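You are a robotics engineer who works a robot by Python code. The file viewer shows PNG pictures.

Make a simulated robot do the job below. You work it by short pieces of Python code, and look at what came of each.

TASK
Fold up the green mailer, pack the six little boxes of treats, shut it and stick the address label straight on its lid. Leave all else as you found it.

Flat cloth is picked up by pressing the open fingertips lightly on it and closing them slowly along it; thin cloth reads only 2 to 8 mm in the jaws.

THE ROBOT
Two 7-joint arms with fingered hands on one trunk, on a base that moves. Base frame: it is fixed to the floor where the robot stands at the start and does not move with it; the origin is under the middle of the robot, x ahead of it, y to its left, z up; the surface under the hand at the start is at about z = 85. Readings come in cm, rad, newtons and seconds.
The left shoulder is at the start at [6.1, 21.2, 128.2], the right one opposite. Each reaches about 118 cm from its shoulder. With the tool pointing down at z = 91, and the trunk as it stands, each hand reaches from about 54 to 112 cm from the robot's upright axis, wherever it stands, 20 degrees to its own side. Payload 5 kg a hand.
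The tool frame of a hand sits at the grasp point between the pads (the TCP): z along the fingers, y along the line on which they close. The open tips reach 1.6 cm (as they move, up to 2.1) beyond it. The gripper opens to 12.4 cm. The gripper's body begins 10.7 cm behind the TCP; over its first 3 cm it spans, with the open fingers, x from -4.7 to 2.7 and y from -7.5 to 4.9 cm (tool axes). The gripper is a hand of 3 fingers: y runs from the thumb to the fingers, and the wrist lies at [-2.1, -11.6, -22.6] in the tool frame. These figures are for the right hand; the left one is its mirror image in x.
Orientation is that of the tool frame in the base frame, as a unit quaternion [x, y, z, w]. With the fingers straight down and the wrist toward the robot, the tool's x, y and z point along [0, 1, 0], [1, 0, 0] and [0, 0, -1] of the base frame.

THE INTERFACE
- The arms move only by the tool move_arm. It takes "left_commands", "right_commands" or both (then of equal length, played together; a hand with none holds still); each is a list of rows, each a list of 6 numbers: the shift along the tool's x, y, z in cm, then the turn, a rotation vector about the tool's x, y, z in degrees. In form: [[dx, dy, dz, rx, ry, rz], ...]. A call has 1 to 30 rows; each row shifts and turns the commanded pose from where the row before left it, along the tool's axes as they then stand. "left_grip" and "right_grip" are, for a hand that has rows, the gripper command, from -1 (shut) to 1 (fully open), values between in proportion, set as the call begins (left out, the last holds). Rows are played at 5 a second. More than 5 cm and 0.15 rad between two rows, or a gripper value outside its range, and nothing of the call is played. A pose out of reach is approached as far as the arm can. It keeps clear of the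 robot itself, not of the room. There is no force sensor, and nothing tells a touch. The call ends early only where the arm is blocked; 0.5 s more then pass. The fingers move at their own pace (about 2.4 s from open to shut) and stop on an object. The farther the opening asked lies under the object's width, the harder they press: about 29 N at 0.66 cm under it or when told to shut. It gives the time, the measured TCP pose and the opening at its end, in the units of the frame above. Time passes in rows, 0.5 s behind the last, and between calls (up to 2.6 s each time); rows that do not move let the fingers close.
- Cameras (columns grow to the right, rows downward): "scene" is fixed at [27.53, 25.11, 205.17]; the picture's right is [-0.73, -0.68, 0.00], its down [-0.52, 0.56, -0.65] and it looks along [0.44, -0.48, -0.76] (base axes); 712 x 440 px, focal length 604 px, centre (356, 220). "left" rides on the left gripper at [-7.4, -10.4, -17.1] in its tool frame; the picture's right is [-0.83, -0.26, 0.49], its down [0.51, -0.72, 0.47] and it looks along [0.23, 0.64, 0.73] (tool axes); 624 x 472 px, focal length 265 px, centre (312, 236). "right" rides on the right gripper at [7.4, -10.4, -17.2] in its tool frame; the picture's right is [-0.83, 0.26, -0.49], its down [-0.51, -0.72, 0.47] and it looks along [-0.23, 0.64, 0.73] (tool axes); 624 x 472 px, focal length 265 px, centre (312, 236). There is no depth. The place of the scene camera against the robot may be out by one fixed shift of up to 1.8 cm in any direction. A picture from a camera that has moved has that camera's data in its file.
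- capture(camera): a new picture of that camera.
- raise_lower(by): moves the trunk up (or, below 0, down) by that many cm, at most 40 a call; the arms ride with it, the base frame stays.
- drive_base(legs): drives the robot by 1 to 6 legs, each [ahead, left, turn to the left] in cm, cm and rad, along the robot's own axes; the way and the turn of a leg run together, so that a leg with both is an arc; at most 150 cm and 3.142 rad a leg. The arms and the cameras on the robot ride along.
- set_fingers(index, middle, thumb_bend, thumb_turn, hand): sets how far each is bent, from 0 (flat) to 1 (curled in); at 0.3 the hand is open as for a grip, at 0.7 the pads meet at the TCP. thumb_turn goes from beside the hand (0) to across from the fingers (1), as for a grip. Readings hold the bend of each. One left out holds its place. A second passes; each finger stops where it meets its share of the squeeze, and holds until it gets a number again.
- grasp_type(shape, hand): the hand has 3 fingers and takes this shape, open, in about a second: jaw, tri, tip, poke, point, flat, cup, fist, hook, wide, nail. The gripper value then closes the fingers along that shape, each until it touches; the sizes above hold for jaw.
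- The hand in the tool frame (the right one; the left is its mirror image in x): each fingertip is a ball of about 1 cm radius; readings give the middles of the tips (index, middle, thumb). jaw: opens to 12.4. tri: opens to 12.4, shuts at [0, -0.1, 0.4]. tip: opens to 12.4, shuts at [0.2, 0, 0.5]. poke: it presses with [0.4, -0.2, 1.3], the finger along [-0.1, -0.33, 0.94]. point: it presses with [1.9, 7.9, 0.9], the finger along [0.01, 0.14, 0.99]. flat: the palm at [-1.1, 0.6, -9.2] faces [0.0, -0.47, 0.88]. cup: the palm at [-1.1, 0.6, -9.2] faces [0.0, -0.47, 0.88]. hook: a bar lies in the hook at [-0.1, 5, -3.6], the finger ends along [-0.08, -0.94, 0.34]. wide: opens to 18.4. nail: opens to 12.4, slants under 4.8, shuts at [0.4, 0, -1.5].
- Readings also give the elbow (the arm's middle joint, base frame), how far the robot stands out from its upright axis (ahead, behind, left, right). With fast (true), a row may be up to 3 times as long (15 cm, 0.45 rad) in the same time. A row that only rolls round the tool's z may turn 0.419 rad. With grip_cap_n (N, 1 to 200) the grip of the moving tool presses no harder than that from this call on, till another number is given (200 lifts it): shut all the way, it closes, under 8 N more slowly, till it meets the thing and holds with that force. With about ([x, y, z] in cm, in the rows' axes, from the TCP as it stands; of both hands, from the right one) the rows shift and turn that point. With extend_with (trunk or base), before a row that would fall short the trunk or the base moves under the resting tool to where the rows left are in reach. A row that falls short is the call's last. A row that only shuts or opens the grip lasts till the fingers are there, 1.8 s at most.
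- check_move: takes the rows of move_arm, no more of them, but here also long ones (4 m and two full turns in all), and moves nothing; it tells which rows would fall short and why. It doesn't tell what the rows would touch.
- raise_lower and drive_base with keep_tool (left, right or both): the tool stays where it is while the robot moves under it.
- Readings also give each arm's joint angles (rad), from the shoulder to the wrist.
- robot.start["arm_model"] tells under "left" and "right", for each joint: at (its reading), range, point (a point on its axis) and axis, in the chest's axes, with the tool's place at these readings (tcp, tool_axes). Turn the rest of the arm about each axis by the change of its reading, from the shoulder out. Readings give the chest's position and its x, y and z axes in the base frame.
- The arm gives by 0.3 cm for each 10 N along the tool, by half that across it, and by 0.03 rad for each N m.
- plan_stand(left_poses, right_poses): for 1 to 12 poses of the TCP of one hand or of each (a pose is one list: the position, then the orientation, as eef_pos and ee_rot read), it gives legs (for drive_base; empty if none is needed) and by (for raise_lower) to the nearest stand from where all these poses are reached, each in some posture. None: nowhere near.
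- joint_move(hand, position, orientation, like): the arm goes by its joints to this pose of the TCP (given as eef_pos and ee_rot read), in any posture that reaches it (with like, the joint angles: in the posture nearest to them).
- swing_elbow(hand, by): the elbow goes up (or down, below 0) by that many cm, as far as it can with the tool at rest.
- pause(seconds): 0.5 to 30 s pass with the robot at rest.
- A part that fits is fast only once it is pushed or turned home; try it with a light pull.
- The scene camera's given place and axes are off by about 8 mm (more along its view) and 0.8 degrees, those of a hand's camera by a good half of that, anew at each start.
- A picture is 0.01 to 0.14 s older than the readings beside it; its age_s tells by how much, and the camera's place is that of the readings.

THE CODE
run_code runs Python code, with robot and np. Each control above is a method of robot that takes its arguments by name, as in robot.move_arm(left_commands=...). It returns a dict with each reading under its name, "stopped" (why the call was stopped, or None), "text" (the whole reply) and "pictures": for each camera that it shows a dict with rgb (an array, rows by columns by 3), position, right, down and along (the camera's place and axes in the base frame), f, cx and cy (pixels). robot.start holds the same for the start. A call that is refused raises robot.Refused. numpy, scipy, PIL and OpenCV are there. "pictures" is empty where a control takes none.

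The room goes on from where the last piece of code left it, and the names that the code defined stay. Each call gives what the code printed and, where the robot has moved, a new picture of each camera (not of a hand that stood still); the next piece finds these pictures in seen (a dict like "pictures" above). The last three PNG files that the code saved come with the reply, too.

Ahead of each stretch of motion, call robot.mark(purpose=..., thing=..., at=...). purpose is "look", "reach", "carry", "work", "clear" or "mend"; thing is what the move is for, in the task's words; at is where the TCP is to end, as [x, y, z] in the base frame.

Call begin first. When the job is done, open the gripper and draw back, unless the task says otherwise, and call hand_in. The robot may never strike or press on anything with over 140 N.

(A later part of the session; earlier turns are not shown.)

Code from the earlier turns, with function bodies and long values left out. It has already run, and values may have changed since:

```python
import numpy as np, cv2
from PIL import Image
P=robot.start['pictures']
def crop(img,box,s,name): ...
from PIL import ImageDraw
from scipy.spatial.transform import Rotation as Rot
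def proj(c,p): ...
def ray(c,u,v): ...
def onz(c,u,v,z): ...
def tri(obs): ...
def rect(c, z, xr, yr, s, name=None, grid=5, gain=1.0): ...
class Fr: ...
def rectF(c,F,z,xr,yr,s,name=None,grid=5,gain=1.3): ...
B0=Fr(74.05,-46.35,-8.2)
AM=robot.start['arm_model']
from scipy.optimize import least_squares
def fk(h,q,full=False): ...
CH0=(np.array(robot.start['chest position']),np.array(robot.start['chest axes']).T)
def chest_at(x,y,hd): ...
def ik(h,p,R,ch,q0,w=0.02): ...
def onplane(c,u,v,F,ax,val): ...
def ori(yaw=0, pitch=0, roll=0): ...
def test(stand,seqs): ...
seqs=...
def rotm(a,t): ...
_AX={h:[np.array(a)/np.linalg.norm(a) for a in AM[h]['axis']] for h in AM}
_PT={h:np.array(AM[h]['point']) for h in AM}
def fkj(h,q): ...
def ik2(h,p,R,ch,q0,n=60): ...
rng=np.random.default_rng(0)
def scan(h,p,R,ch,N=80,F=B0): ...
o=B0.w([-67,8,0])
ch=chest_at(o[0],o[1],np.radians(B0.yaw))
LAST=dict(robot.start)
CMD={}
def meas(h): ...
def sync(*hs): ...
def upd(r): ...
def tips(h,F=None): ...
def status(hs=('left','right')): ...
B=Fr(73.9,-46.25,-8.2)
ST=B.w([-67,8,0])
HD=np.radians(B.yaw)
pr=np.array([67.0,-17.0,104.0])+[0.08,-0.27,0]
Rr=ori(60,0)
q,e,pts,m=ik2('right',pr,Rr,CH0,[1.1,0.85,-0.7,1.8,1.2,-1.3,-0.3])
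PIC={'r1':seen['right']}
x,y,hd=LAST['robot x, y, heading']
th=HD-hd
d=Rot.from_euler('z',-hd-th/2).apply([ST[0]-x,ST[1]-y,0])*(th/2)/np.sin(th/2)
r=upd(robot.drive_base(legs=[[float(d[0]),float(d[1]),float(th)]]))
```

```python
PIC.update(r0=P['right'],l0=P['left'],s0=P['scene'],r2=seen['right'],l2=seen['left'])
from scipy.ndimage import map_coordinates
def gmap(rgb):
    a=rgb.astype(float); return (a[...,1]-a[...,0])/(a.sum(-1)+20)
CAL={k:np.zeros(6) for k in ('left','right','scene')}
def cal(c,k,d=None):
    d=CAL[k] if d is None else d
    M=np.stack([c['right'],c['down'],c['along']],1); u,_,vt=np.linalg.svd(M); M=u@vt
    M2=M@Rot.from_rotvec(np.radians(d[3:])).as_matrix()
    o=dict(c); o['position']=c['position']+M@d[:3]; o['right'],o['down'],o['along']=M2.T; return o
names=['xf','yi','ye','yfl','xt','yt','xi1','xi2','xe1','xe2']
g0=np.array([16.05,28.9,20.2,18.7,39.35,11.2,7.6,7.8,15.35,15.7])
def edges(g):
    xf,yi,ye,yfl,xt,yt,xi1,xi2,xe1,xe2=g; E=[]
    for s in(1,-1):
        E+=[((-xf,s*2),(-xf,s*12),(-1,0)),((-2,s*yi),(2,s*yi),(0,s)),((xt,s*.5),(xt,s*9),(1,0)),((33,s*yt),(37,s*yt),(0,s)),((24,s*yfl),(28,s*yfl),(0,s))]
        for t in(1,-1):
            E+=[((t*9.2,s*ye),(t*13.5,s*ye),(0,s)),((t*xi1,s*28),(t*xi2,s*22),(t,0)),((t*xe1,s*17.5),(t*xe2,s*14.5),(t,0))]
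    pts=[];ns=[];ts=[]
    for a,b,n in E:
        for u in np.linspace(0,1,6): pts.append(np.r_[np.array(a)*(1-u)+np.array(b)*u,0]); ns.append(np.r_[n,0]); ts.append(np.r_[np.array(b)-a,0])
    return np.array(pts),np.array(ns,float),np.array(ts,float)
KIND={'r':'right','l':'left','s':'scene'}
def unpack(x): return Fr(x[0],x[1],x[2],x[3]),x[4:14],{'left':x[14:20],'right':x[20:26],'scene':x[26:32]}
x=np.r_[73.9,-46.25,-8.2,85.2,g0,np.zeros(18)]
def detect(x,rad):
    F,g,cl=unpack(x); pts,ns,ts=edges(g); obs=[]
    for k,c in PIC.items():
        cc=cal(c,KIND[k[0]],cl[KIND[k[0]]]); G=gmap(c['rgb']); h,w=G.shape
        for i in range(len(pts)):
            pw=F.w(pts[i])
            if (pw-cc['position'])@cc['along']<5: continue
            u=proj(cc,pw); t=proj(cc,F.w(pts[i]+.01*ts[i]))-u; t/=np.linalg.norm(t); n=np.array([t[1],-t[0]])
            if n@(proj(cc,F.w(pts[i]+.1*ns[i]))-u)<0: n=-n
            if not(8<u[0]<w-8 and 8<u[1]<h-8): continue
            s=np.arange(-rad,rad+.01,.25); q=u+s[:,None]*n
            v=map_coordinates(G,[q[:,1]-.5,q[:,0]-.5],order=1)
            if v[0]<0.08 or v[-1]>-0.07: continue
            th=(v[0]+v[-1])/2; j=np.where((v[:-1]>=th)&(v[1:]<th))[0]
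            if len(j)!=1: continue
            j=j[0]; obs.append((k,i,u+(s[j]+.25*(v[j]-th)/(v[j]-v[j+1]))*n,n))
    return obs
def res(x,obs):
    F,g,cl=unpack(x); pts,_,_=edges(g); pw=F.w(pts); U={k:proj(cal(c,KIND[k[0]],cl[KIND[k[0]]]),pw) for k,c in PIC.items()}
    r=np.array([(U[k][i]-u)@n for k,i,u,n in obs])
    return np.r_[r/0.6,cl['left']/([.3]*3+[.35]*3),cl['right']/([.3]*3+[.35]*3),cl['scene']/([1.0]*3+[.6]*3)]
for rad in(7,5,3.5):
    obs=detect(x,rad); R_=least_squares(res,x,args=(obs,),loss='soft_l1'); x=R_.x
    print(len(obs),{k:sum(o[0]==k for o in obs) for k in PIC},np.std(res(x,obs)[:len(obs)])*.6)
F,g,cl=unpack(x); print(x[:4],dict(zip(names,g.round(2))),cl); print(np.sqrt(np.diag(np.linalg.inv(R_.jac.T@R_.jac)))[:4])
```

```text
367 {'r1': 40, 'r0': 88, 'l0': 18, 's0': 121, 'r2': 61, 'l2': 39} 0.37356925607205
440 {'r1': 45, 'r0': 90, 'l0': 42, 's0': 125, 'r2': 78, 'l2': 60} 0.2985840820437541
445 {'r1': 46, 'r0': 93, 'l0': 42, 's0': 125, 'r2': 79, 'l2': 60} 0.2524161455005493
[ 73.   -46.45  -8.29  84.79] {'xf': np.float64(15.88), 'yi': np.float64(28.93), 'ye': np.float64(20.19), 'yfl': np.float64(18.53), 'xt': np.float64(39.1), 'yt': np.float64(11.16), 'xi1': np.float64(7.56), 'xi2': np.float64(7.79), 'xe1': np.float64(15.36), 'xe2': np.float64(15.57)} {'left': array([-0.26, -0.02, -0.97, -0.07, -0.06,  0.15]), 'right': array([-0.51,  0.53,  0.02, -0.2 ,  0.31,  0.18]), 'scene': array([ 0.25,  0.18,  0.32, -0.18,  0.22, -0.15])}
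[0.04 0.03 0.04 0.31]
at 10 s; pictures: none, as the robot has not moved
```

```python
CAL.update(cl); B=Fr(73.0,-46.45,-8.29,84.7)
def W_(p,R=None): return (B.w(p),None if R is None else B.R@R)
def cur(h): return B.l(CMD[h][0]),B.R.T@CMD[h][1]
def slerp(R0,R1,u): return R0@Rot.from_rotvec(u*Rot.from_matrix(R0.T@R1).as_rotvec()).as_matrix()
def ang(R0,R1): return np.linalg.norm(Rot.from_matrix(R0.T@R1).as_rotvec())
class Path:
    # poses in the box frame B
    def __init__(s,h,start=None): s.h=h; s.P=[start or cur(h)]
    def to(s,p=None,R=None,v=3.5,w=0.13,via=(),n=None,about=(0,0,0)):
        # p: where the tool point `about` ends; via: Bezier control points
        p0,R0=s.P[-1]; a=np.array(about,float); R=R0 if R is None else R; q0=p0+R0@a
        p=q0 if p is None else np.array(p,float)
        C=[q0]+[np.array(c,float) for c in via]+[p]
        U=np.linspace(0,1,200); pts=np.array([np.tile(c,(200,1)) for c in C])
        while len(pts)>1: pts=pts[:-1]*(1-U)[None,:,None]+pts[1:]*U[None,:,None]
        pts=pts[0]; L=np.r_[0,np.cumsum(np.linalg.norm(np.diff(pts,axis=0),axis=1))]
        n=n or max(1,int(np.ceil(max(L[-1]/v,ang(R0,R)/w)-1e-6)))
        for i in range(1,n+1):
            u=i/n; q=np.array([np.interp(u*L[-1],L,pts[:,k]) for k in range(3)]) if L[-1]>1e-9 else p
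            Ri=slerp(R0,R,u); s.P.append((q-Ri@a,Ri))
        return s
    def by(s,d,**k): return s.to(s.P[-1][0]+np.array(d,float),**k)
    def wait(s,n): s.P+=[s.P[-1]]*n; return s
    def __len__(s): return len(s.P)-1
    def rows(s,n=None):
        out=[]
        for (p0,R0),(p1,R1) in zip(s.P[:-1],s.P[1:]):
            out.append(np.r_[R0.T@(p1-p0),np.degrees(Rot.from_matrix(R0.T@R1).as_rotvec())].tolist())
        return out+[[0.]*6]*((n or 0)-len(out))
def check(*ps):
    n=max(len(p) for p in ps); r=robot.check_move(**{p.h+'_commands':p.rows(n)[:30] for p in ps}); print(n,'rows;',r['text'][:700]); return r
def play(*ps,grip={},**kw):
    n=max(len(p) for p in ps); rows={p.h:p.rows(n) for p in ps}
    for i in range(0,n,30):
        a={h+'_commands':rows[h][i:i+30] for h in rows}
        if i==0: a.update({h+'_grip':float(g) for h,g in grip.items()})
        r=upd(robot.move_arm(**a,**kw))
        for p in ps: CMD[p.h]=W_(*p.P[min(i+30,len(p))])
        if r.get('stopped'): print(r['text'][:600]); break
    return r
def gv(gap): return float(np.clip(2*gap/12.4-1,-1,1))
def mark(pu,th,p): robot.mark(purpose=pu,thing=th,at=B.w(p).round(1).tolist())
def cam(k): return cal(robot.capture(camera=k)['pictures'][k],k)
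pR=Path('right').to([1,-5,4.0],ori(75,0),v=2.5)
pL=Path('left').to([-15.5,7,5.5],ori(0,0),via=[[-12,10,17]],v=3.2)
check(pL,pR)
mark('reach','front wall of the green mailer',[-15.5,7,5.5])
upd(robot.grasp_type(shape='nail',hand='left'))
print(LAST['left_fingertips'],LAST['left_bend'])
r=play(pL,pR,grip={'left':gv(3.0),'right':gv(7)}); print(r['text']); status()
```

```text
9 rows; every row is in reach
left fingertips at the last pose, as now bent (base frame): [[65.7, -39.3, 89.8], [66.0, -36.8, 89.7], [51.6, -36.3, 90.0]]
right fingertips at the last pose, as now bent (base frame): [[75.2, -44.7, 88.3], [77.6, -45.6, 88.2], [70.4, -58.2, 88.5]]
[[-0.07, 7.1, 0.36], [1.3, -0.45, -5.49], [-0.04, -7.24, 0.21]] [0.31, 0.92, 0.3, 0.97]
clock: 13.0
left_eef_pos: [58.82, -37.35, 90.25]
left_ee_rot: [0.755, 0.655, 0.001, -0.001]
left_finger_gap: 3.01
left_shape: nail
left_bend: [0.72, 0.93, 0.5, 1.0]
left_fingertips: [[-0.52, 2.12, -1.64], [1.27, -0.35, -5.7], [-0.28, -2.61, -1.7]]
left_joint angles: [1.173, 0.518, -1.215, 2.351, 0.305, -1.887, 1.346]
left_elbow: [51.29, 7.6, 98.31]
right_eef_pos: [73.21, -51.72, 88.82]
right_ee_rot: [0.203, 0.979, -0.001, -0.001]
right_finger_gap: 6.95
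right_shape: jaw
right_bend: [0.47, 0.47, 0.48, 1.0]
right_fingertips: [[0.84, 4.39, 0.51], [-1.55, 4.54, 0.47], [-0.02, -4.58, 0.43]]
right_joint angles: [1.096, 0.74, -0.724, 1.806, 1.354, -1.299, -0.59]
right_elbow: [32.97, -84.08, 101.71]
left joints allow a turn about the tool's z of: [4.712, -0.175]
right joints allow a turn about the tool's z of: [1.92, -2.793]
trunk travel left (down, up): [-47.3, 9.1]
robot x, y, heading: [8.83, -28.35, -0.144]
stands out: [72.7, 26.0, 50.4, 61.4]
chest position: [12.95, -29.0, 129.15]
chest axes: [[0.9102, -0.1301, -0.3933], [0.1415, 0.9899, 0.0], [0.3893, -0.0557, 0.9194]]
left tcp [-15.34   6.96   5.55] dev [ 0.16 -0.04  0.05] rot dev [0.16 0.01 0.18] gap 3.01 [0.72, 0.93, 0.5, 1.0]
   tips [[-13.22, 6.44, 7.19], [-15.7, 8.21, 11.25], [-17.95, 6.67, 7.25]] elbow [-29.  50.  14.] q [ 1.17  0.52 -1.22  2.35  0.3  -1.89  1.35]
right tcp [ 0.97 -5.18  4.12] dev [-0.03 -0.18  0.12] rot dev [-0.11  0.12 -0.14] gap 6.95 [0.47, 0.47, 0.48, 1.0]
   tips [[1.3, -0.73, 3.6], [3.65, -1.21, 3.64], [-0.21, -9.61, 3.7]] elbow [-34. -43.  17.] q [ 1.1   0.74 -0.72  1.81  1.35 -1.3  -0.59]
at 13 s; pictures: scene, right, left
```

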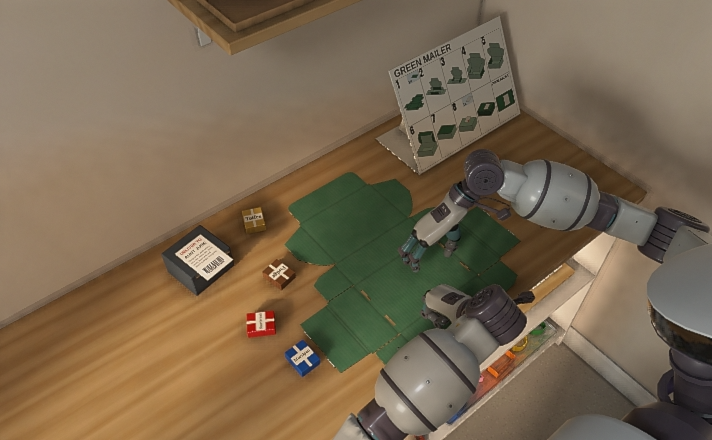

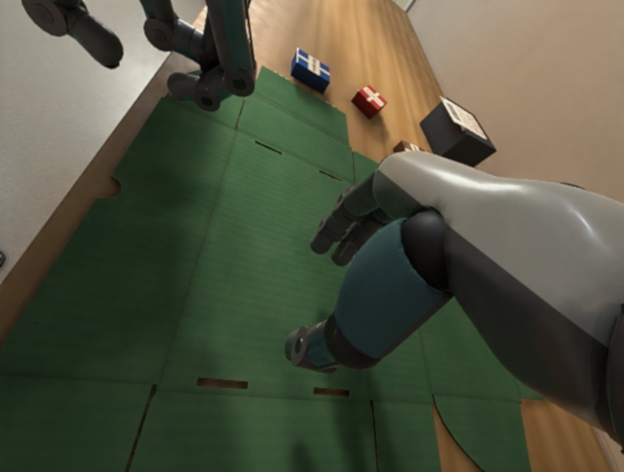

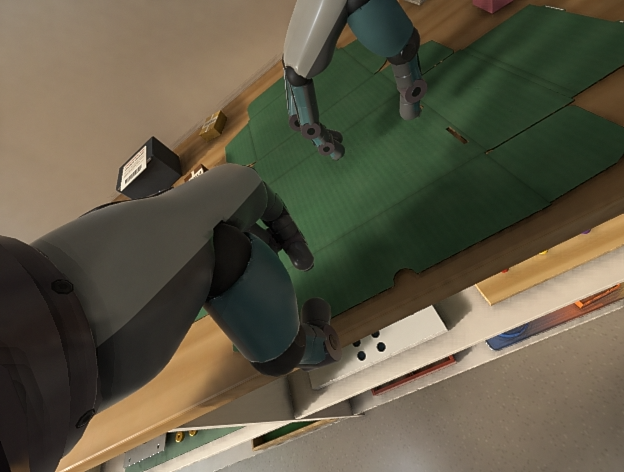

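```python
PIC.update(r3=seen['right'],l3=seen['left'])
def zoom(c,box,s,name,pts=(),gain=1.6,lines=()):
    im=Image.fromarray(np.clip(c['rgb']*gain,0,255).astype(np.uint8)).crop(box); im=im.resize((int(im.width*s),int(im.height*s)),Image.LANCZOS)
    d=ImageDraw.Draw(im)
    for p in pts:
        u=(proj(c,B.w(p))-box[:2])*s; d.ellipse([u[0]-3,u[1]-3,u[0]+3,u[1]+3],outline=(255,0,0))
    for L in lines:
        L=B.w(np.array(L,float))
        if ((L-c['position'])@c['along']).min()<1: continue
        u=(proj(c,L)-box[:2])*s; d.line([tuple(a) for a in u],fill=(255,255,0))
    im.save(name)
zoom(cal(seen['right'],'right'),(10,0,280,130),5,'a.png',list(tips('left')),gain=2.2)
zoom(cal(seen['left'],'left'),(230,170,400,400),5,'b.png',list(tips('left')),gain=2.4)
zoom(cal(seen['left'],'left'),(260,0,460,180),6,'c.png',list(tips('right')),gain=2.2)
for rad in(7,5,3.5):
    obs=detect(x,rad); R_=least_squares(res,x,args=(obs,),loss='soft_l1'); x=R_.x
print(len(obs),{k:sum(o[0]==k for o in obs) for k in PIC},np.std(res(x,obs)[:len(obs)])*.6)
F,g,cl=unpack(x); print(x[:4],g,cl); print(np.sqrt(np.diag(np.linalg.inv(R_.jac.T@R_.jac)))[:4])
```

```text
536 {'r1': 46, 'r0': 93, 'l0': 42, 's0': 125, 'r2': 79, 'l2': 60, 'r3': 32, 'l3': 59} 0.34410489444417414
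[ 73.01 -46.42  -8.16  84.85] [15.9  28.99 20.21 18.54 39.06 11.2   7.56  7.79 15.37 15.6 ] {'left': array([-0.28,  0.  , -0.96, -0.1 , -0.12,  0.14]), 'right': array([-0.61,  0.5 ,  0.  , -0.12,  0.37,  0.07]), 'scene': array([ 0.1 ,  0.15,  0.16, -0.2 ,  0.25, -0.28])}
[0.04 0.03 0.04 0.3 ]
at 13 s; pictures: a.png, b.png, c.png
```

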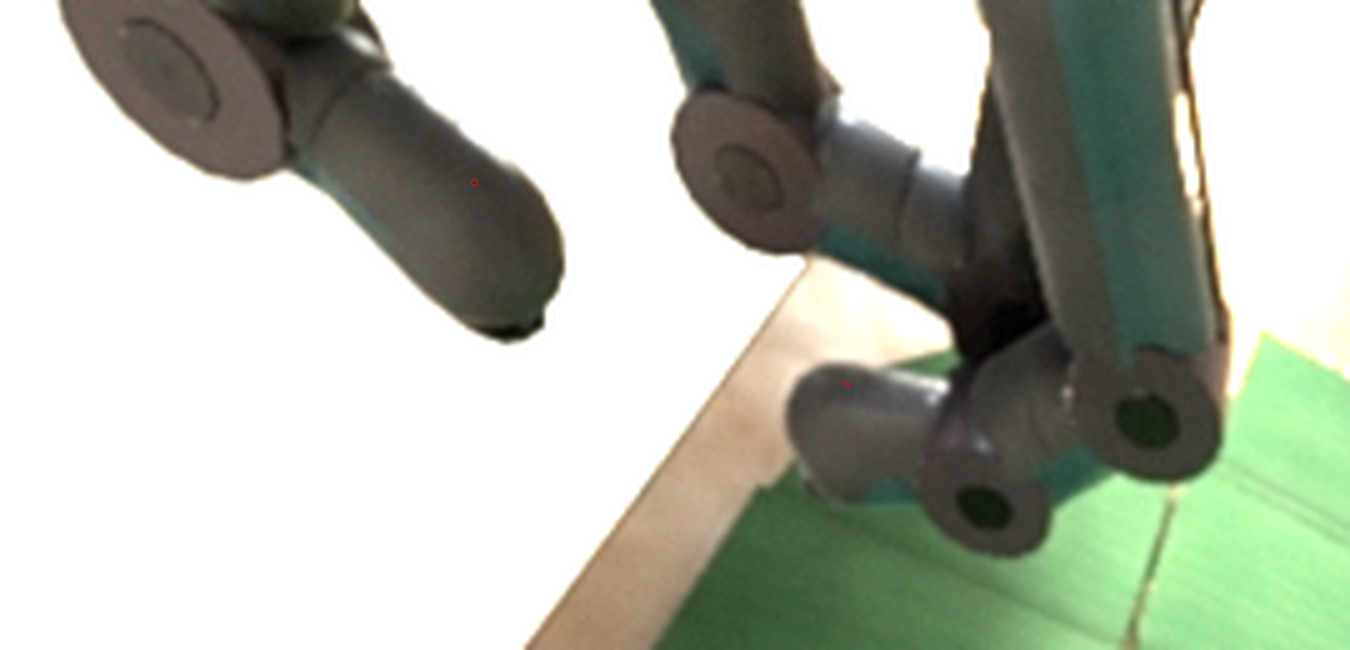

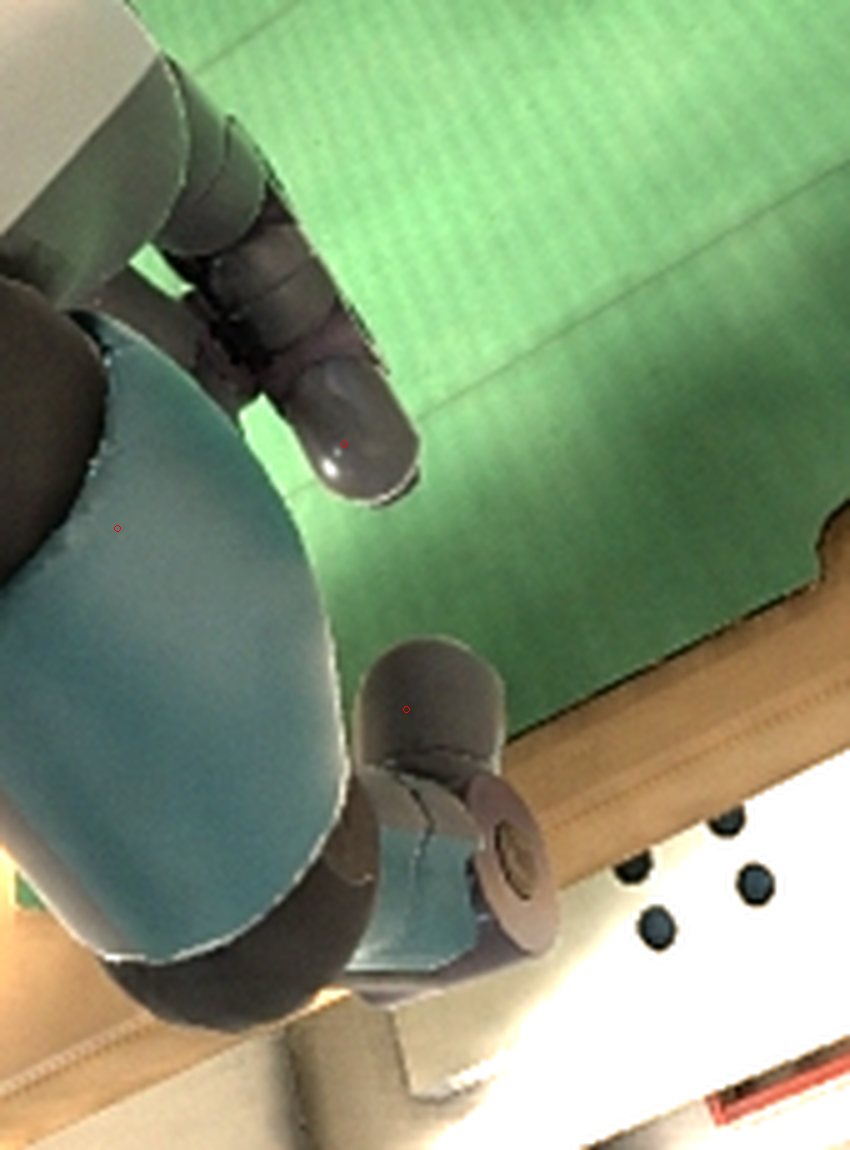

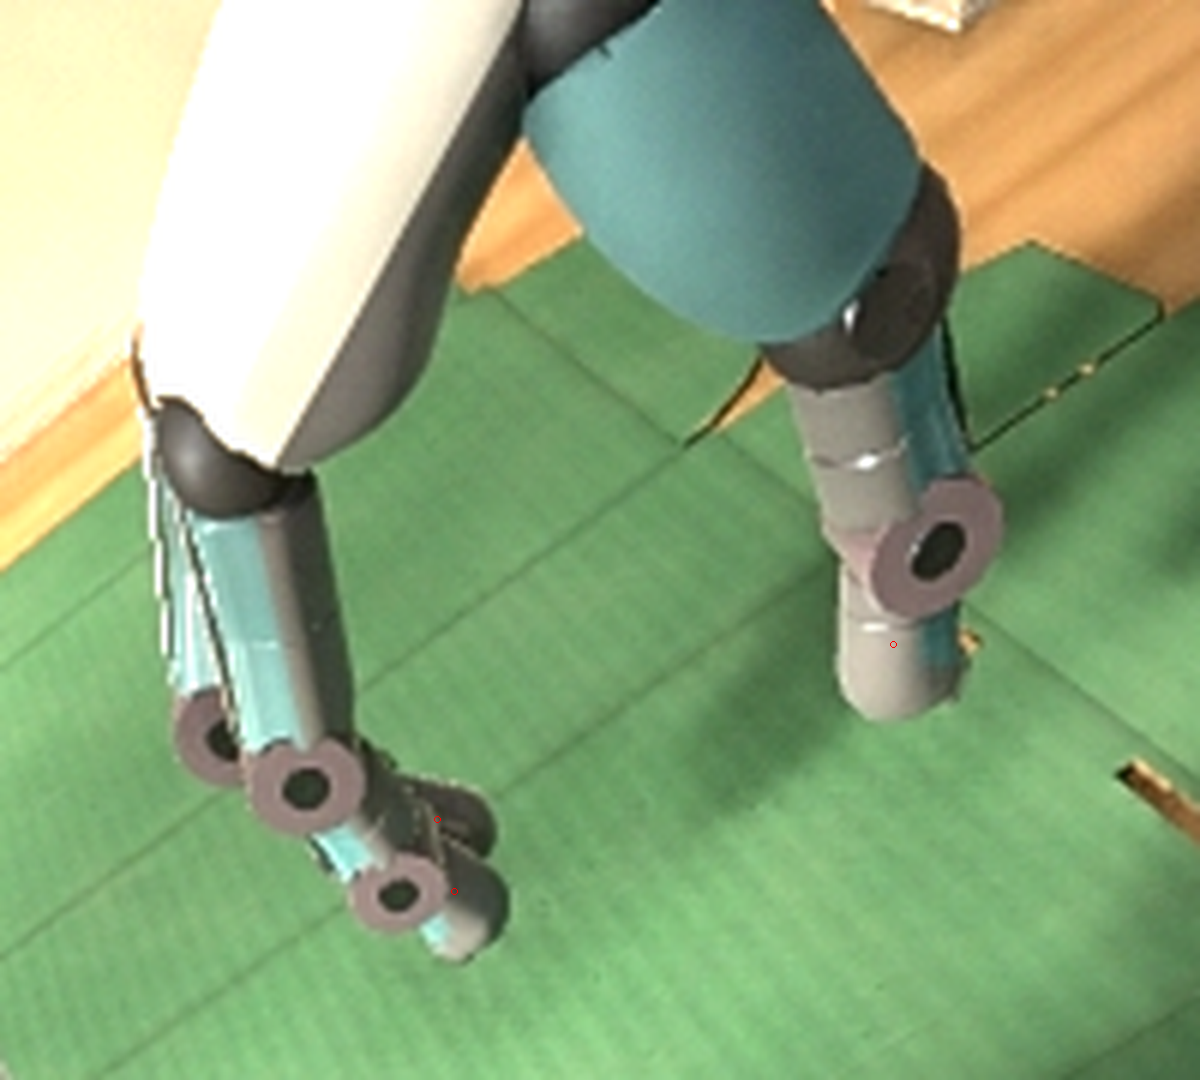

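```python
tl=B.w(tips('left')); tr=B.w(tips('right'))
TOB=[('r3',tl[2],(109,51)),('r3',tl[0],(179,85)),('l3',tl[0],(302.4,258)),('l3',tl[2],(315.6,312.4)),('l3',tr[2],(409.5,110.3)),('l3',tr[0],(337,151.7)),('l3',tr[1],(335,138))]
def res2(x,obs):
    F,g,cl=unpack(x)
    return np.r_[res(x,obs),np.concatenate([(proj(cal(PIC[k],KIND[k[0]],cl[KIND[k[0]]]),p)-u)/1.0 for k,p,u in TOB])]
R_=least_squares(res2,x,args=(obs,),loss='soft_l1'); x=R_.x
F,g,cl=unpack(x); print(x[:4],g,cl,res2(x,obs)[-14:]); print(np.sqrt(np.diag(np.linalg.inv(R_.jac.T@R_.jac)))[:4])
rr=res(x,obs)[:len(obs)]*.6
for k in PIC: print(k,np.std(rr[[o[0]==k for o in obs]]).round(2))
```

```text
[ 72.98 -46.41  -8.17  85.4 ] [15.9  28.99 20.21 18.54 39.06 11.2   7.56  7.78 15.36 15.6 ] {'left': array([-0.54, -0.22, -1.37, -0.08, -0.12,  0.14]), 'right': array([-0.37,  0.22, -0.41, -0.15,  0.38,  0.07]), 'scene': array([ 0.12, -0.14, -0.23, -0.18,  0.25, -0.27])} [-1.28 -5.48  1.33 -0.5   0.38  2.74 -0.3   0.65  1.    0.66  0.97 -0.44
  0.13  1.34]
[0.03 0.03 0.04 0.07]
r1 0.19
r0 0.22
l0 0.39
s0 0.11
r2 0.35
l2 0.37
r3 0.5
l3 0.39
at 13 s; pictures: none, as the robot has not moved
```

```python
def proj(c,p):
    p=np.asarray(p,float); d=p-c['position']; z=d@c['along']
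    a=(d@c['right'])/z; b=(d@c['down'])/z; k=1+c.get('k1',0)*np.minimum(a*a+b*b,3)
    return np.stack([c['cx']+c['f']*a*k,c['cy']+c['f']*b*k],-1)
def ray(c,u,v):
    a0=(u-c['cx'])/c['f']; b0=(v-c['cy'])/c['f']; a,b=a0,b0
    for i in range(8): k=1+c.get('k1',0)*(a*a+b*b); a,b=a0/k,b0/k
    d=c['along']+c['right']*a+c['down']*b
    return d/np.linalg.norm(d)
def cal(c,k,d=None):
    d=CAL[k] if d is None else d
    M=np.stack([c['right'],c['down'],c['along']],1); u,_,vt=np.linalg.svd(M); M=u@vt
    M2=M@Rot.from_rotvec(np.radians(d[3:6])).as_matrix()
    o=dict(c); o['position']=c['position']+M@d[:3]; o['right'],o['down'],o['along']=M2.T
    if len(d)>6: o['f']=c['f']*(1+d[6]/100); o['k1']=d[7]/100
    return o
def unpack(x): return Fr(x[0],x[1],x[2],x[3]),x[4:14],{'left':x[14:22],'right':x[22:30],'scene':x[30:38]}
def res(x,obs):
    F,g,cl=unpack(x); pts,_,_=edges(g); pw=F.w(pts); U={k:proj(cal(c,KIND[k[0]],cl[KIND[k[0]]]),pw) for k,c in PIC.items()}
    r=np.array([(U[k][i]-u)@n for k,i,u,n in obs])
    return np.r_[r/0.6,cl['left']/([.3]*3+[.35]*3+[2,2]),cl['right']/([.3]*3+[.35]*3+[2,2]),cl['scene']/([1.0]*3+[.6]*3+[1,1])]
x=np.r_[x[:20],0,0,x[20:26],0,0,x[26:32],0,0]
for it in range(2):
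    R_=least_squares(res2,x,args=(obs,),loss='soft_l1'); x=R_.x; obs=detect(x,3.5)
F,g,cl=unpack(x); print(x[:4],g,cl,res2(x,obs)[-14:]); print(np.sqrt(np.diag(np.linalg.inv(R_.jac.T@R_.jac))))
rr=res(x,obs)[:len(obs)]*.6
for k in PIC: print(k,np.std(rr[[o[0]==k for o in obs]]).round(2))
```

```text
[ 72.94 -46.37  -8.13  85.43] [15.87 28.95 20.19 18.54 39.01 11.2   7.56  7.78 15.33 15.56] {'left': array([-0.46, -0.31, -1.15, -0.26, -0.24,  0.17, -0.69, -0.25]), 'right': array([-0.41,  0.14, -0.41, -0.2 ,  0.36,  0.03, -0.26,  0.49]), 'scene': array([ 0.06, -0.07, -0.11, -0.17,  0.27, -0.33, -0.01,  0.04])} [-1.21 -5.34  1.91  0.11  0.01  3.04 -0.75  1.29  0.96  0.36  0.87 -0.61
  0.03  1.15]
[0.04 0.03 0.04 0.06 0.02 0.03 0.02 0.02 0.06 0.02 0.02 0.02 0.02 0.02
 0.06 0.06 0.09 0.07 0.08 0.04 0.22 0.17 0.06 0.06 0.09 0.06 0.06 0.04
 0.17 0.16 0.36 0.36 0.76 0.13 0.14 0.08 0.52 0.97]
r1 0.21
r0 0.25
l0 0.42
s0 0.11
r2 0.26
l2 0.41
r3 0.44
l3 0.3
at 13 s; pictures: none, as the robot has not moved
```

```python
CAL.update(cl); B=Fr(72.97,-46.4,-8.17,85.1)
cR=cal(PIC['r3'],'right'); cL=cal(PIC['l3'],'left'); p,R=meas('left')
def tool(pw): return (pw-p)@R
def atx(c,u,v,xv):
    o=tool(c['position']); d=ray(c,u,v)@R; return o+d*(xv-o[0])/d[0]
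for nm,o in {'thumb c':[(cR,109,51),(cL,315.6,312.4)],'index c':[(cR,179,85),(cL,302.4,258)],'index nail':[(cR,173,98),(cL,309,269)],'thumb IP face':[(cR,43.6,13.6),(cL,333,341.6)]}.items():
    q,e=tri(o); print(nm,tool(q),e)
print('thumb nail',[atx(cR,u,v,-.4) for u,v in[(112,68),(118.5,64.5),(104,65)]])
print('thumb c',atx(cR,109,51,-.28),'index DIP',atx(cR,207,101.6,-1.5),'PIP',atx(cR,239.5,84.3,-1.6),'index nail',atx(cR,173,98,-.6),'index c',atx(cR,179,85,-.52))
# side view of the left fingers on the plane tool x=-0.4
ys=np.linspace(-7,7,1120); zs=np.linspace(-7,1,640); Y,Z=np.meshgrid(ys,zs)
uv=proj(cR,np.stack([np.full_like(Y,-.4),Y,Z],-1)@R.T+p).astype(np.float32)
im=cv2.remap(cR['rgb'],uv[...,0]-.5,uv[...,1]-.5,cv2.INTER_CUBIC); im=np.clip(im*2.2,0,255).astype(np.uint8)
im[::80]=[255,0,0]; im[:,::80]=[255,0,0]; Image.fromarray(im).save('a.png')
```

```text
thumb c [-0.32 -2.49 -1.45] [array([ 0.9, -0.5]), array([0.9, 0.4])]
index c [-0.78  2.11 -1.87] [array([ 1.2, -0.8]), array([1.2, 0.5])]
index nail [-0.51  1.81 -0.41] [array([ 1.6, -1.1]), array([1.6, 0.7])]
thumb IP face [-1.35 -5.3  -2.51] [array([ 1.4, -0.5]), array([1.3, 0.5])]
thumb nail [array([-0.4 , -2.39, -0.26]), array([-0.4 , -1.97, -0.78]), array([-0.4 , -2.88, -0.2 ])]
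thumb c [-0.28 -2.56 -1.36] index DIP [-1.5   4.18 -2.05] PIP [-1.6   5.92 -4.61] index nail [-0.6   1.73 -0.32] index c [-0.52  1.99 -1.57]
at 13 s; pictures: a.png
```

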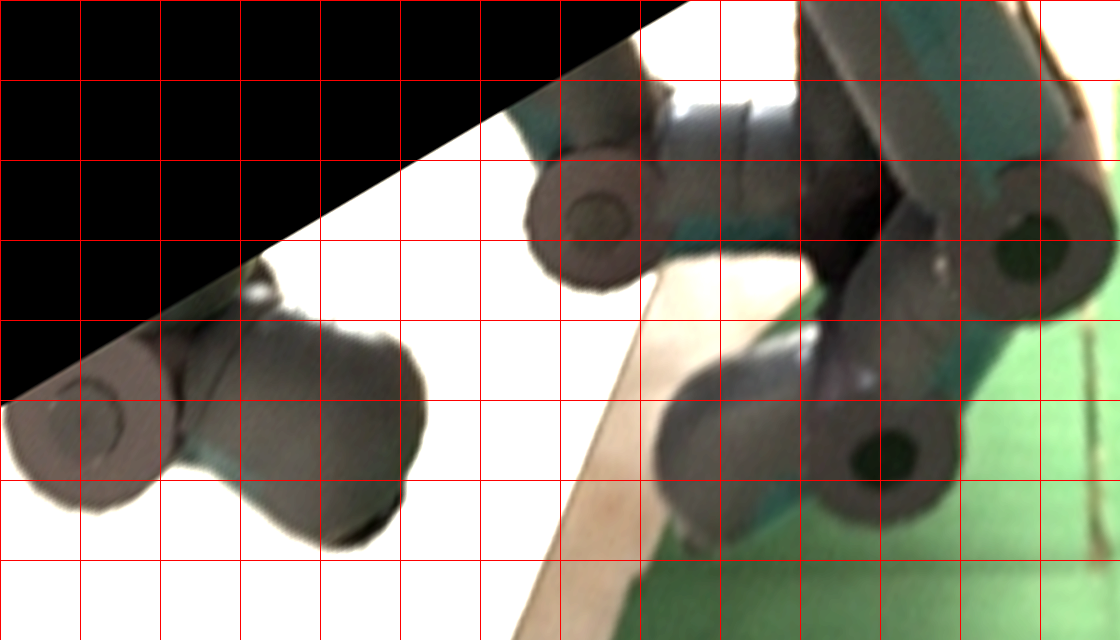

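```python
NT=np.array([-0.35,-2.15,-0.35])
def stat(*hs): status(hs or ('left','right'))
pR=Path('right').to([1,-5,2.2],v=1.0).to([1,-5,1.4],v=0.4)
pL=Path('left').to([-16.9,6.5,0.8],ori(0,6),about=NT,v=1.2)
check(pL,pR)
mark('reach','base and front wall of the green mailer',pL.P[-1][0])
r=play(pL,pR); stat()
zoom(cal(seen['right'],'right'),(20,0,280,260),4,'a.png',list(tips('left')),gain=2.2)
```

```text
4 rows; every row is in reach
left fingertips at the last pose, as now bent (base frame): [[61.4, -38.4, 87.6], [58.6, -36.1, 91.4], [56.7, -37.5, 87.2]]
right fingertips at the last pose, as now bent (base frame): [[74.2, -47.2, 86.0], [76.4, -48.0, 86.0], [71.4, -55.8, 86.1]]
left tcp [-14.67   6.75   0.88] dev [ 0.06 -0.1   0.2 ] rot dev [-0.23  0.13 -0.04] gap 3.04 [0.71, 0.93, 0.5, 1.0]
   tips [[-12.31, 6.23, 2.61], [-15.69, 8.07, 6.4], [-17.44, 6.48, 2.31]] elbow [-31.  52.  12.] q [ 1.13  0.55 -1.31  2.32  0.11 -1.77  1.38]
right tcp [ 1.07 -5.06  1.74] dev [ 0.07 -0.06  0.34] rot dev [ 0.23 -0.01  0.11] gap 7.07 [0.47, 0.48, 0.47, 1.0]
   tips [[1.41, -0.52, 1.25], [3.62, -1.17, 1.28], [-0.1, -9.49, 1.29]] elbow [-35. -43.  16.] q [ 1.07  0.73 -0.73  1.79  1.35 -1.27 -0.61]
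at 15 s; pictures: scene, right, left, a.png
```

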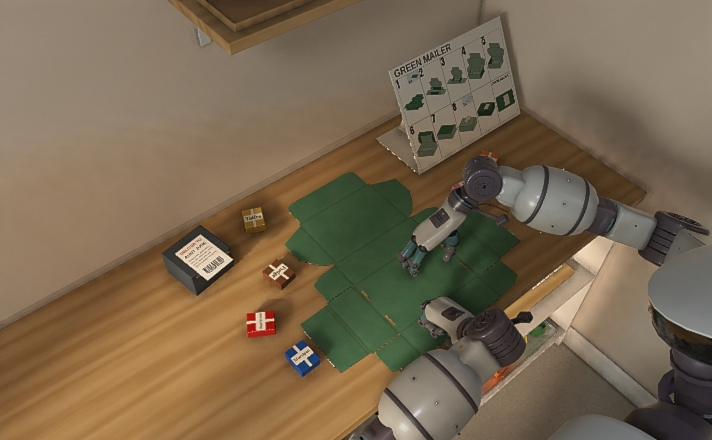

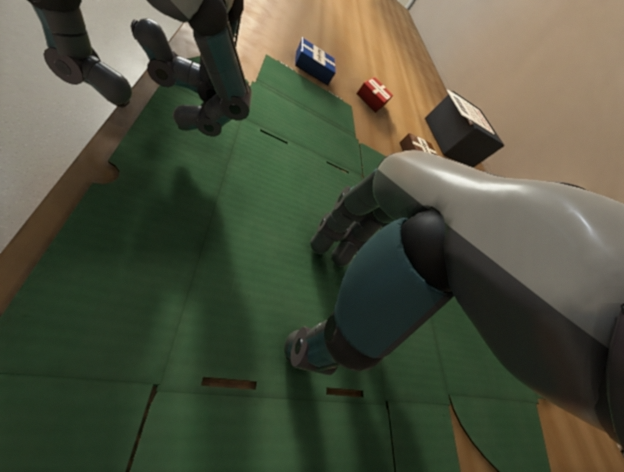

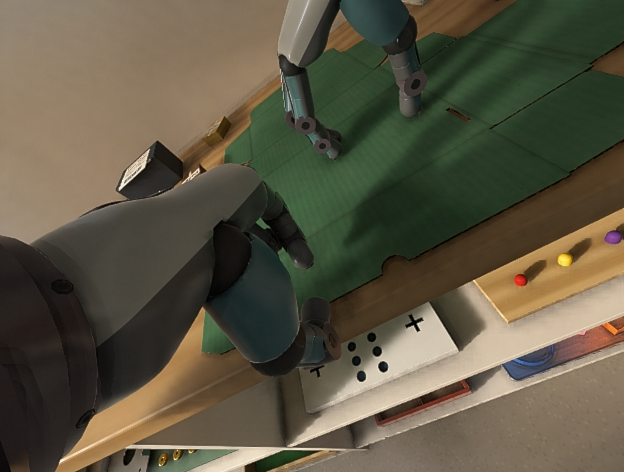

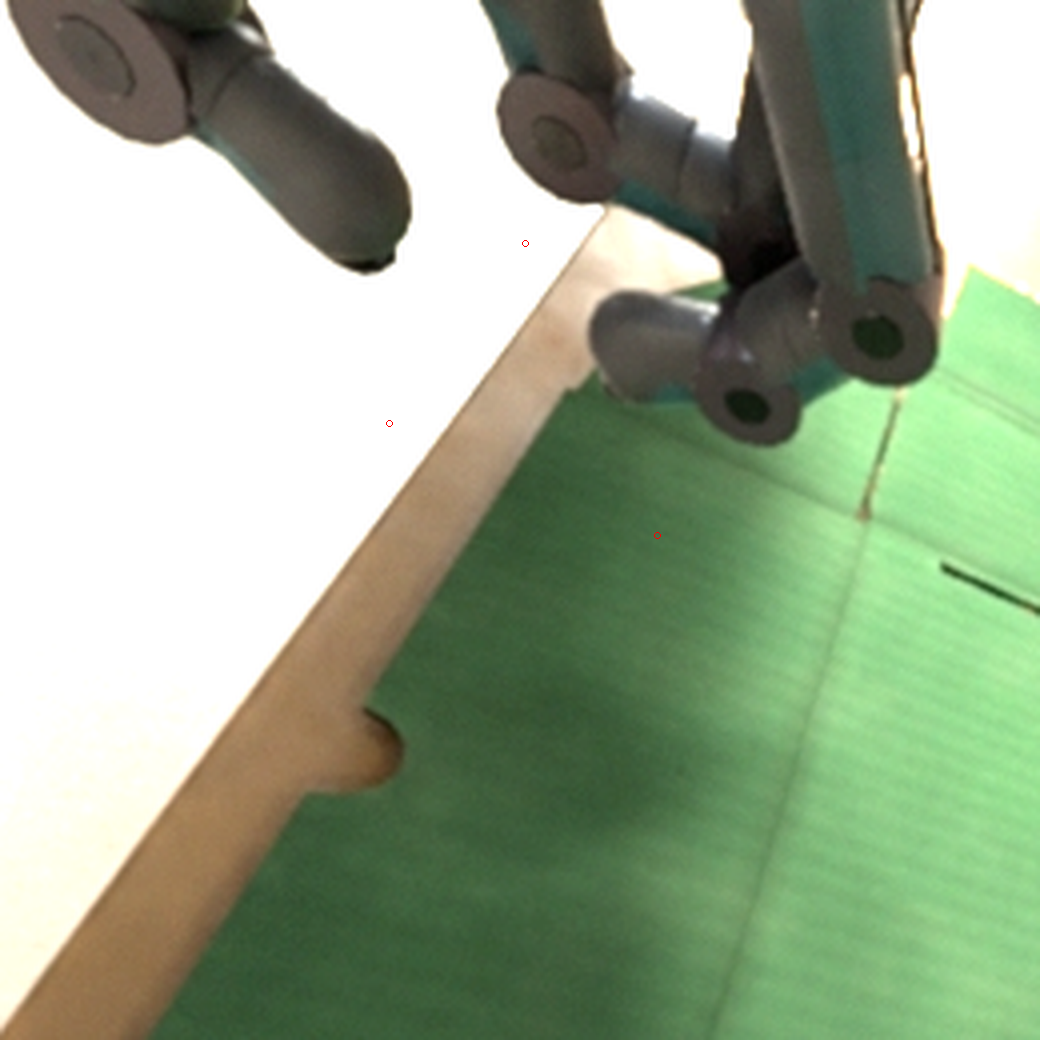

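```python
pL=Path('left').to([-16.8,6.5,-0.35],about=NT,v=0.5).to([-15.4,6.5,-0.35],about=NT,v=0.35)
mark('work','front wall of the green mailer',pL.P[-1][0])
r=play(pL); stat()
c=cam('right'); zoom(c,(70,60,200,190),8,'a.png',list(tips('left')),gain=2.0)
c=cam('left'); zoom(c,(260,230,420,390),6,'b.png',list(tips('left')),gain=2.0)
```

```text
left tcp [-13.25   6.82  -0.38] dev [-0.03 -0.03  0.09] rot dev [-0.24  0.29 -0.04] gap 3.09 [0.71, 0.93, 0.5, 1.0]
   tips [[-10.89, 6.29, 1.35], [-14.26, 8.13, 5.14], [-16.05, 6.58, 0.95]] elbow [-31.  52.  12.] q [ 1.12  0.55 -1.31  2.28  0.11 -1.73  1.36]
right tcp [ 1.11 -5.05  1.75] dev [ 0.11 -0.05  0.35] rot dev [ 0.21 -0.24 -0.14] gap 7.08 [0.47, 0.47, 0.48, 1.0]
   tips [[1.47, -0.52, 1.26], [3.85, -1.02, 1.28], [-0.07, -9.48, 1.3]] elbow [-35. -43.  16.] q [ 1.07  0.73 -0.73  1.79  1.34 -1.27 -0.61]
at 17 s; pictures: scene, left, a.png, b.png
```

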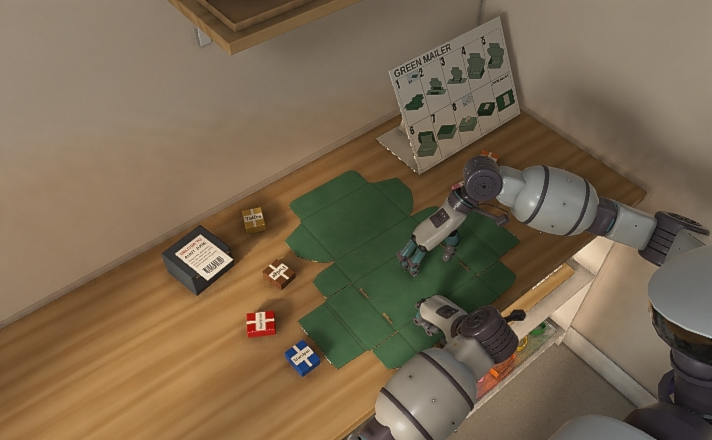

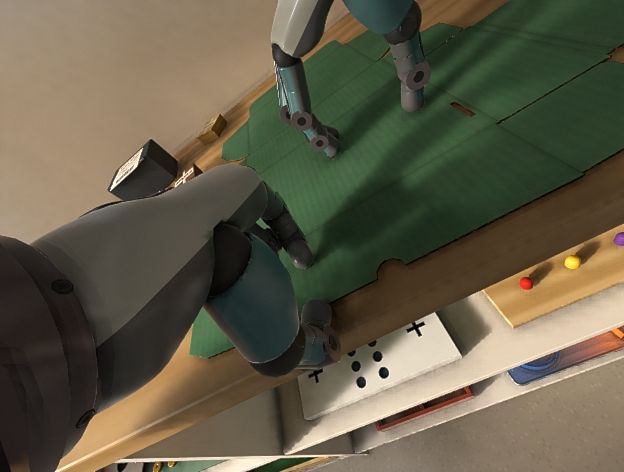

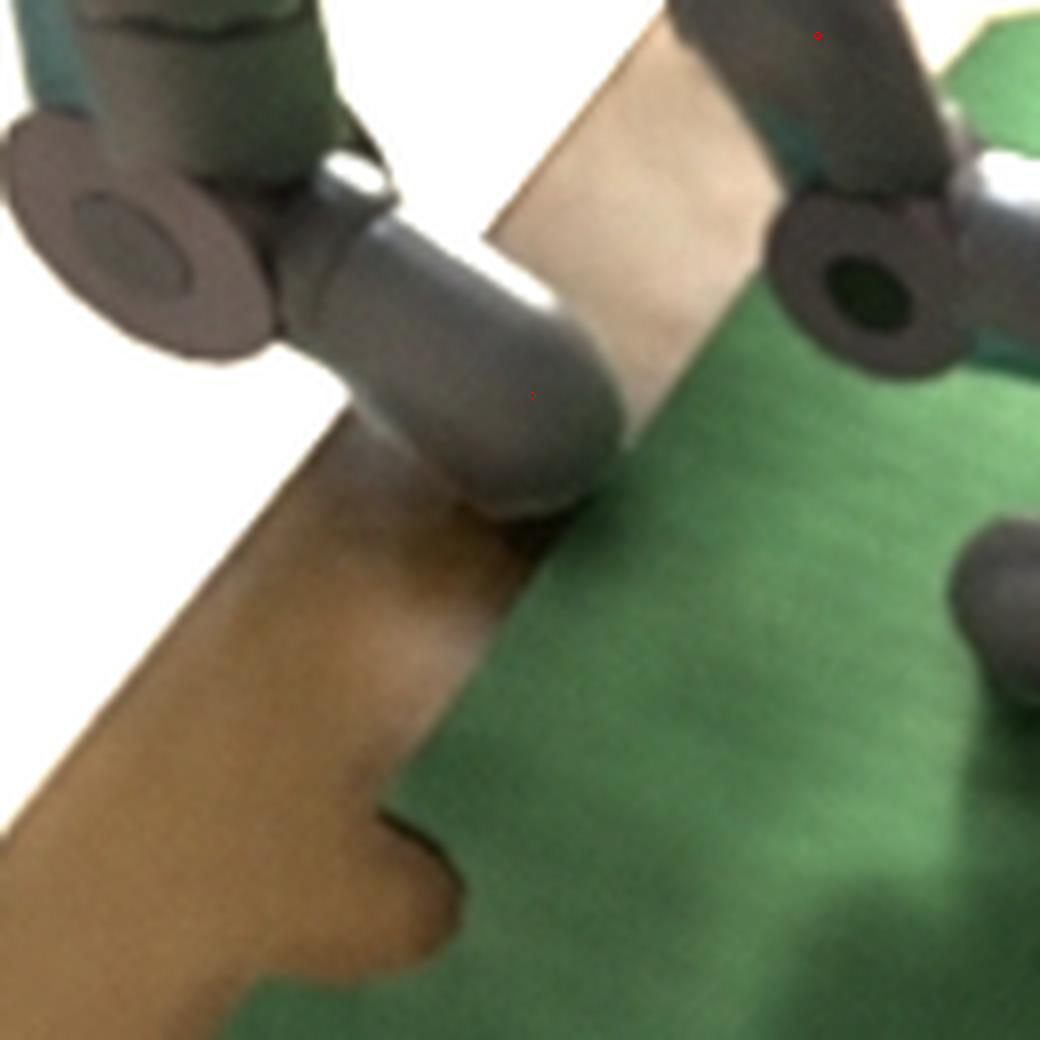

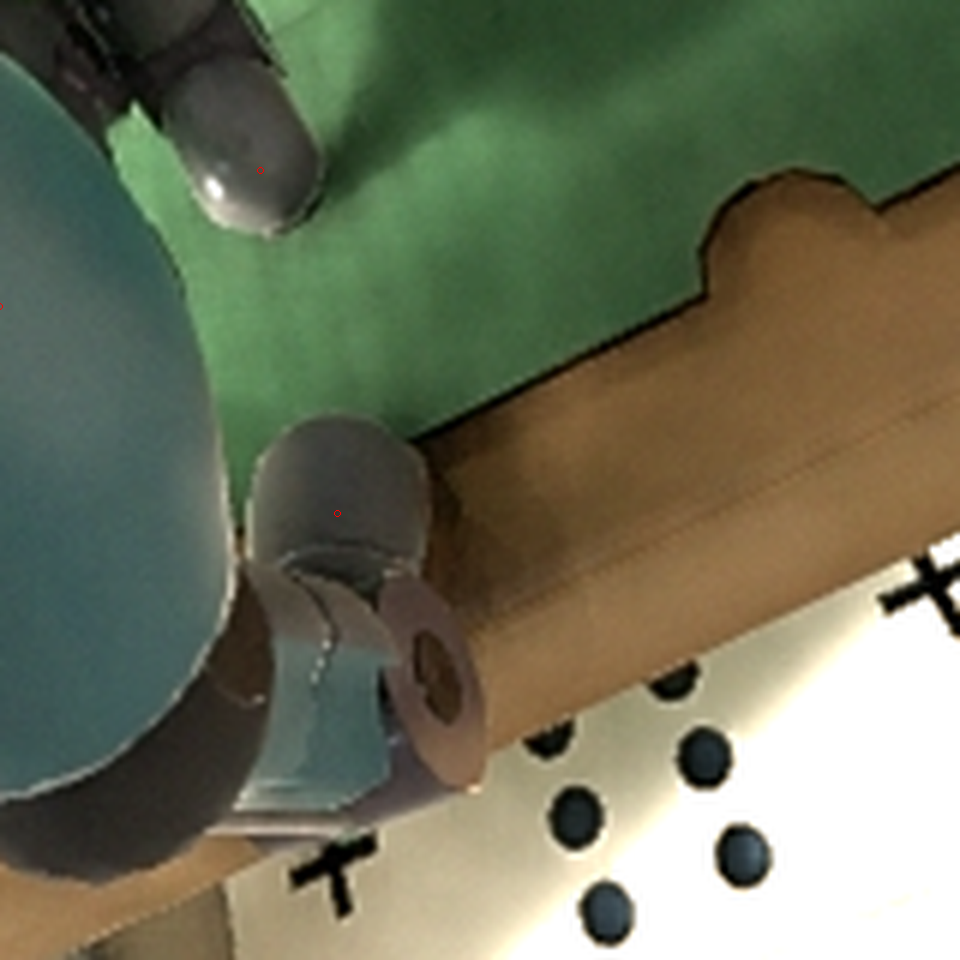

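```python
XC=x.copy(); G=g.copy(); PIC0=dict(PIC)
def fitflat(pics,x0,free=(0,1,2),sel=None):
    global PIC
    PIC=pics; xx=XC.copy(); xx[:4]=x0
    for rad in(8,5,3.5):
        obs=[o for o in detect(xx,rad) if sel is None or sel(edges(G)[0][o[1]])]
        def f(v):
            y=xx.copy(); y[list(free)]=v; return res(y,obs)[:len(obs)]
        R_=least_squares(f,xx[list(free)],loss='soft_l1'); xx[list(free)]=R_.x
    print(len(obs),xx[:4],np.std(f(R_.x))*.6)
    return xx[:4],obs,f(R_.x)*.6
pics={k[0]:robot.capture(camera=k)['pictures'][k] for k in('left','right','scene')}
for k in pics: fitflat({k:pics[k]},XC[:4])
xx,obs,rr=fitflat(pics,XC[:4])
pts=edges(G)[0]
for o,e in zip(obs,rr):
    if pts[o[1]][0]<-15.7: print(o[0],pts[o[1]][:2],round(e,2))
Fn=Fr(*xx); print('thumb in new frame',tips('left',Fn))
# side view on plane through the thumb
def side(c,F,ax,val,ar,zr,s,name,gain=2.0,marks=()):
    a=np.arange(ar[0],ar[1],1/s); z=np.arange(zr[1],zr[0],-1/s); A,Z=np.meshgrid(a,z); V=np.full_like(A,val)
    uv=proj(c,F.w(np.stack([A,V,Z] if ax==1 else [V,A,Z],-1))).astype(np.float32)
    im=Image.fromarray(np.clip(cv2.remap(c['rgb'],uv[...,0]-.5,uv[...,1]-.5,cv2.INTER_CUBIC)*gain,0,255).astype(np.uint8)); d=ImageDraw.Draw(im,'RGBA')
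    st=1 if s>25 else 2 if s>14 else 5
    for t in np.arange(np.ceil(ar[0]/st)*st,ar[1],st): d.line([((t-ar[0])*s,0),((t-ar[0])*s,im.height)],fill=(255,0,0,70)); d.text(((t-ar[0])*s+2,2),'%g'%t,fill=(255,255,0,255))
    for t in np.arange(np.ceil(zr[0]/st)*st,zr[1],st): d.line([(0,(zr[1]-t)*s),(im.width,(zr[1]-t)*s)],fill=(255,0,0,70)); d.text((2,(zr[1]-t)*s),'%g'%t,fill=(255,255,0,255))
    im.save(name)
side(cal(pics['r'],'right'),B,1,6.5,(-21,-9),(-2,5),90,'a.png',gain=2.5)
```

```text
49 [ 73.5  -46.31  -9.26  85.43] 0.23801789858377145
30 [ 73.43 -46.37  -9.54  85.43] 0.40586547747097107
101 [ 73.43 -46.48  -9.39  85.43] 0.11582597209087887
181 [ 73.44 -46.41  -9.37  85.43] 0.4611335694437428
l [-15.87   2.  ] 0.1
l [-15.87   4.  ] -0.29
l [-15.87  -2.  ] 0.83
l [-15.87  -4.  ] 0.51
l [-15.87  -6.  ] 0.34
l [-15.87  -8.  ] 0.95
l [-15.87 -10.  ] 0.62
l [-15.87 -12.  ] 0.75
r [-15.87   4.  ] -1.73
r [-15.87  -2.  ] -1.13
r [-15.87  -4.  ] -1.06
r [-15.87  -6.  ] -1.19
r [-15.87  -8.  ] -0.98
r [-15.87 -10.  ] -0.77
s [-15.87   8.  ] 0.2
s [-15.87 -10.  ] -0.07
s [-15.87 -12.  ] -0.11
thumb in new frame [[-11.49   5.99   1.02]
 [-14.89   7.76   4.81]
 [-16.65   6.18   0.62]]
at 17 s; pictures: a.png
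```

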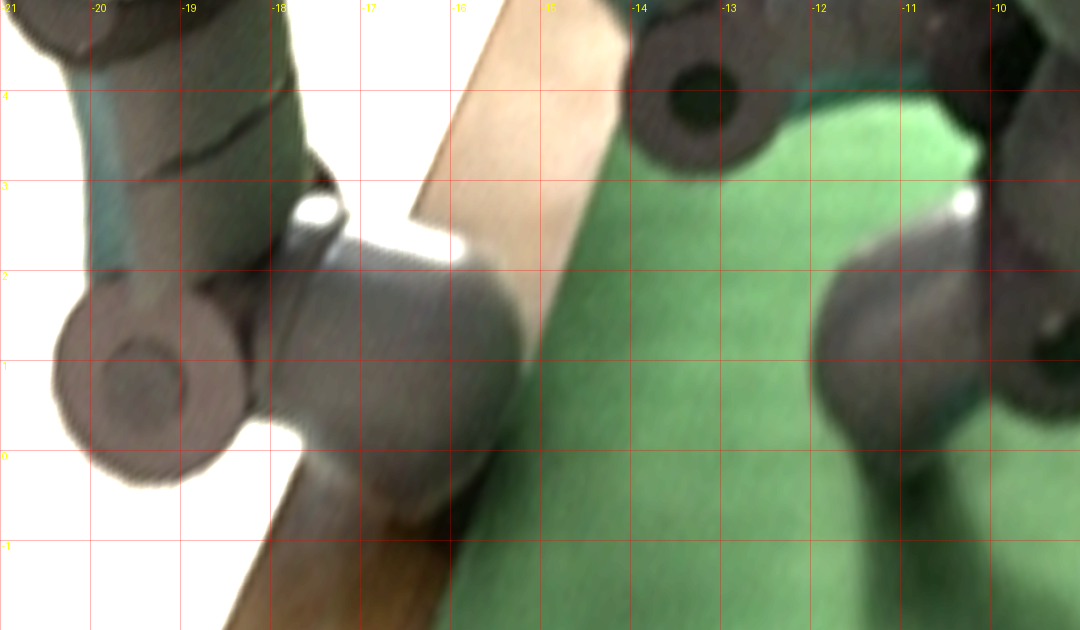

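```python
pR=Path('right').by([0,0,-0.45],n=2)
pL=Path('left').by([-0.4,0,0],n=1).by([0,0,-0.35],n=1)
mark('work','front wall of the green mailer',pL.P[-1][0])
r=play(pL,pR); stat(); print(LAST['left_fingertips'],LAST['right_fingertips'])
side(cam('right'),B,1,6.5,(-21,-9),(-2,5),90,'a.png',gain=2.5)
```

```text
left tcp [-13.52   6.75  -0.4 ] dev [ 0.11 -0.1   0.42] rot dev [-0.39 -0.04  0.11] gap 3.07 [0.71, 0.93, 0.5, 1.0]
   tips [[-11.11, 6.3, 1.36], [-14.56, 8.07, 5.11], [-16.14, 6.44, 1.06]] elbow [-32.  52.  11.] q [ 1.11  0.55 -1.31  2.28  0.1  -1.73  1.37]
right tcp [ 1.08 -5.01  1.73] dev [ 0.08 -0.01  0.78] rot dev [ 0.33 -0.25  0.11] gap 6.99 [0.47, 0.47, 0.48, 1.0]
   tips [[1.35, -0.52, 1.32], [3.79, -1.1, 1.28], [-0.04, -9.46, 1.35]] elbow [-35. -43.  16.] q [ 1.07  0.73 -0.73  1.79  1.35 -1.27 -0.62]
[[-0.46, 2.58, -1.49], [1.29, -0.45, -5.6], [-0.31, -2.46, -1.73]] [[0.91, 4.4, 0.44], [-1.6, 4.47, 0.48], [-0.07, -4.59, 0.35]]
at 18 s; pictures: scene, a.png
```

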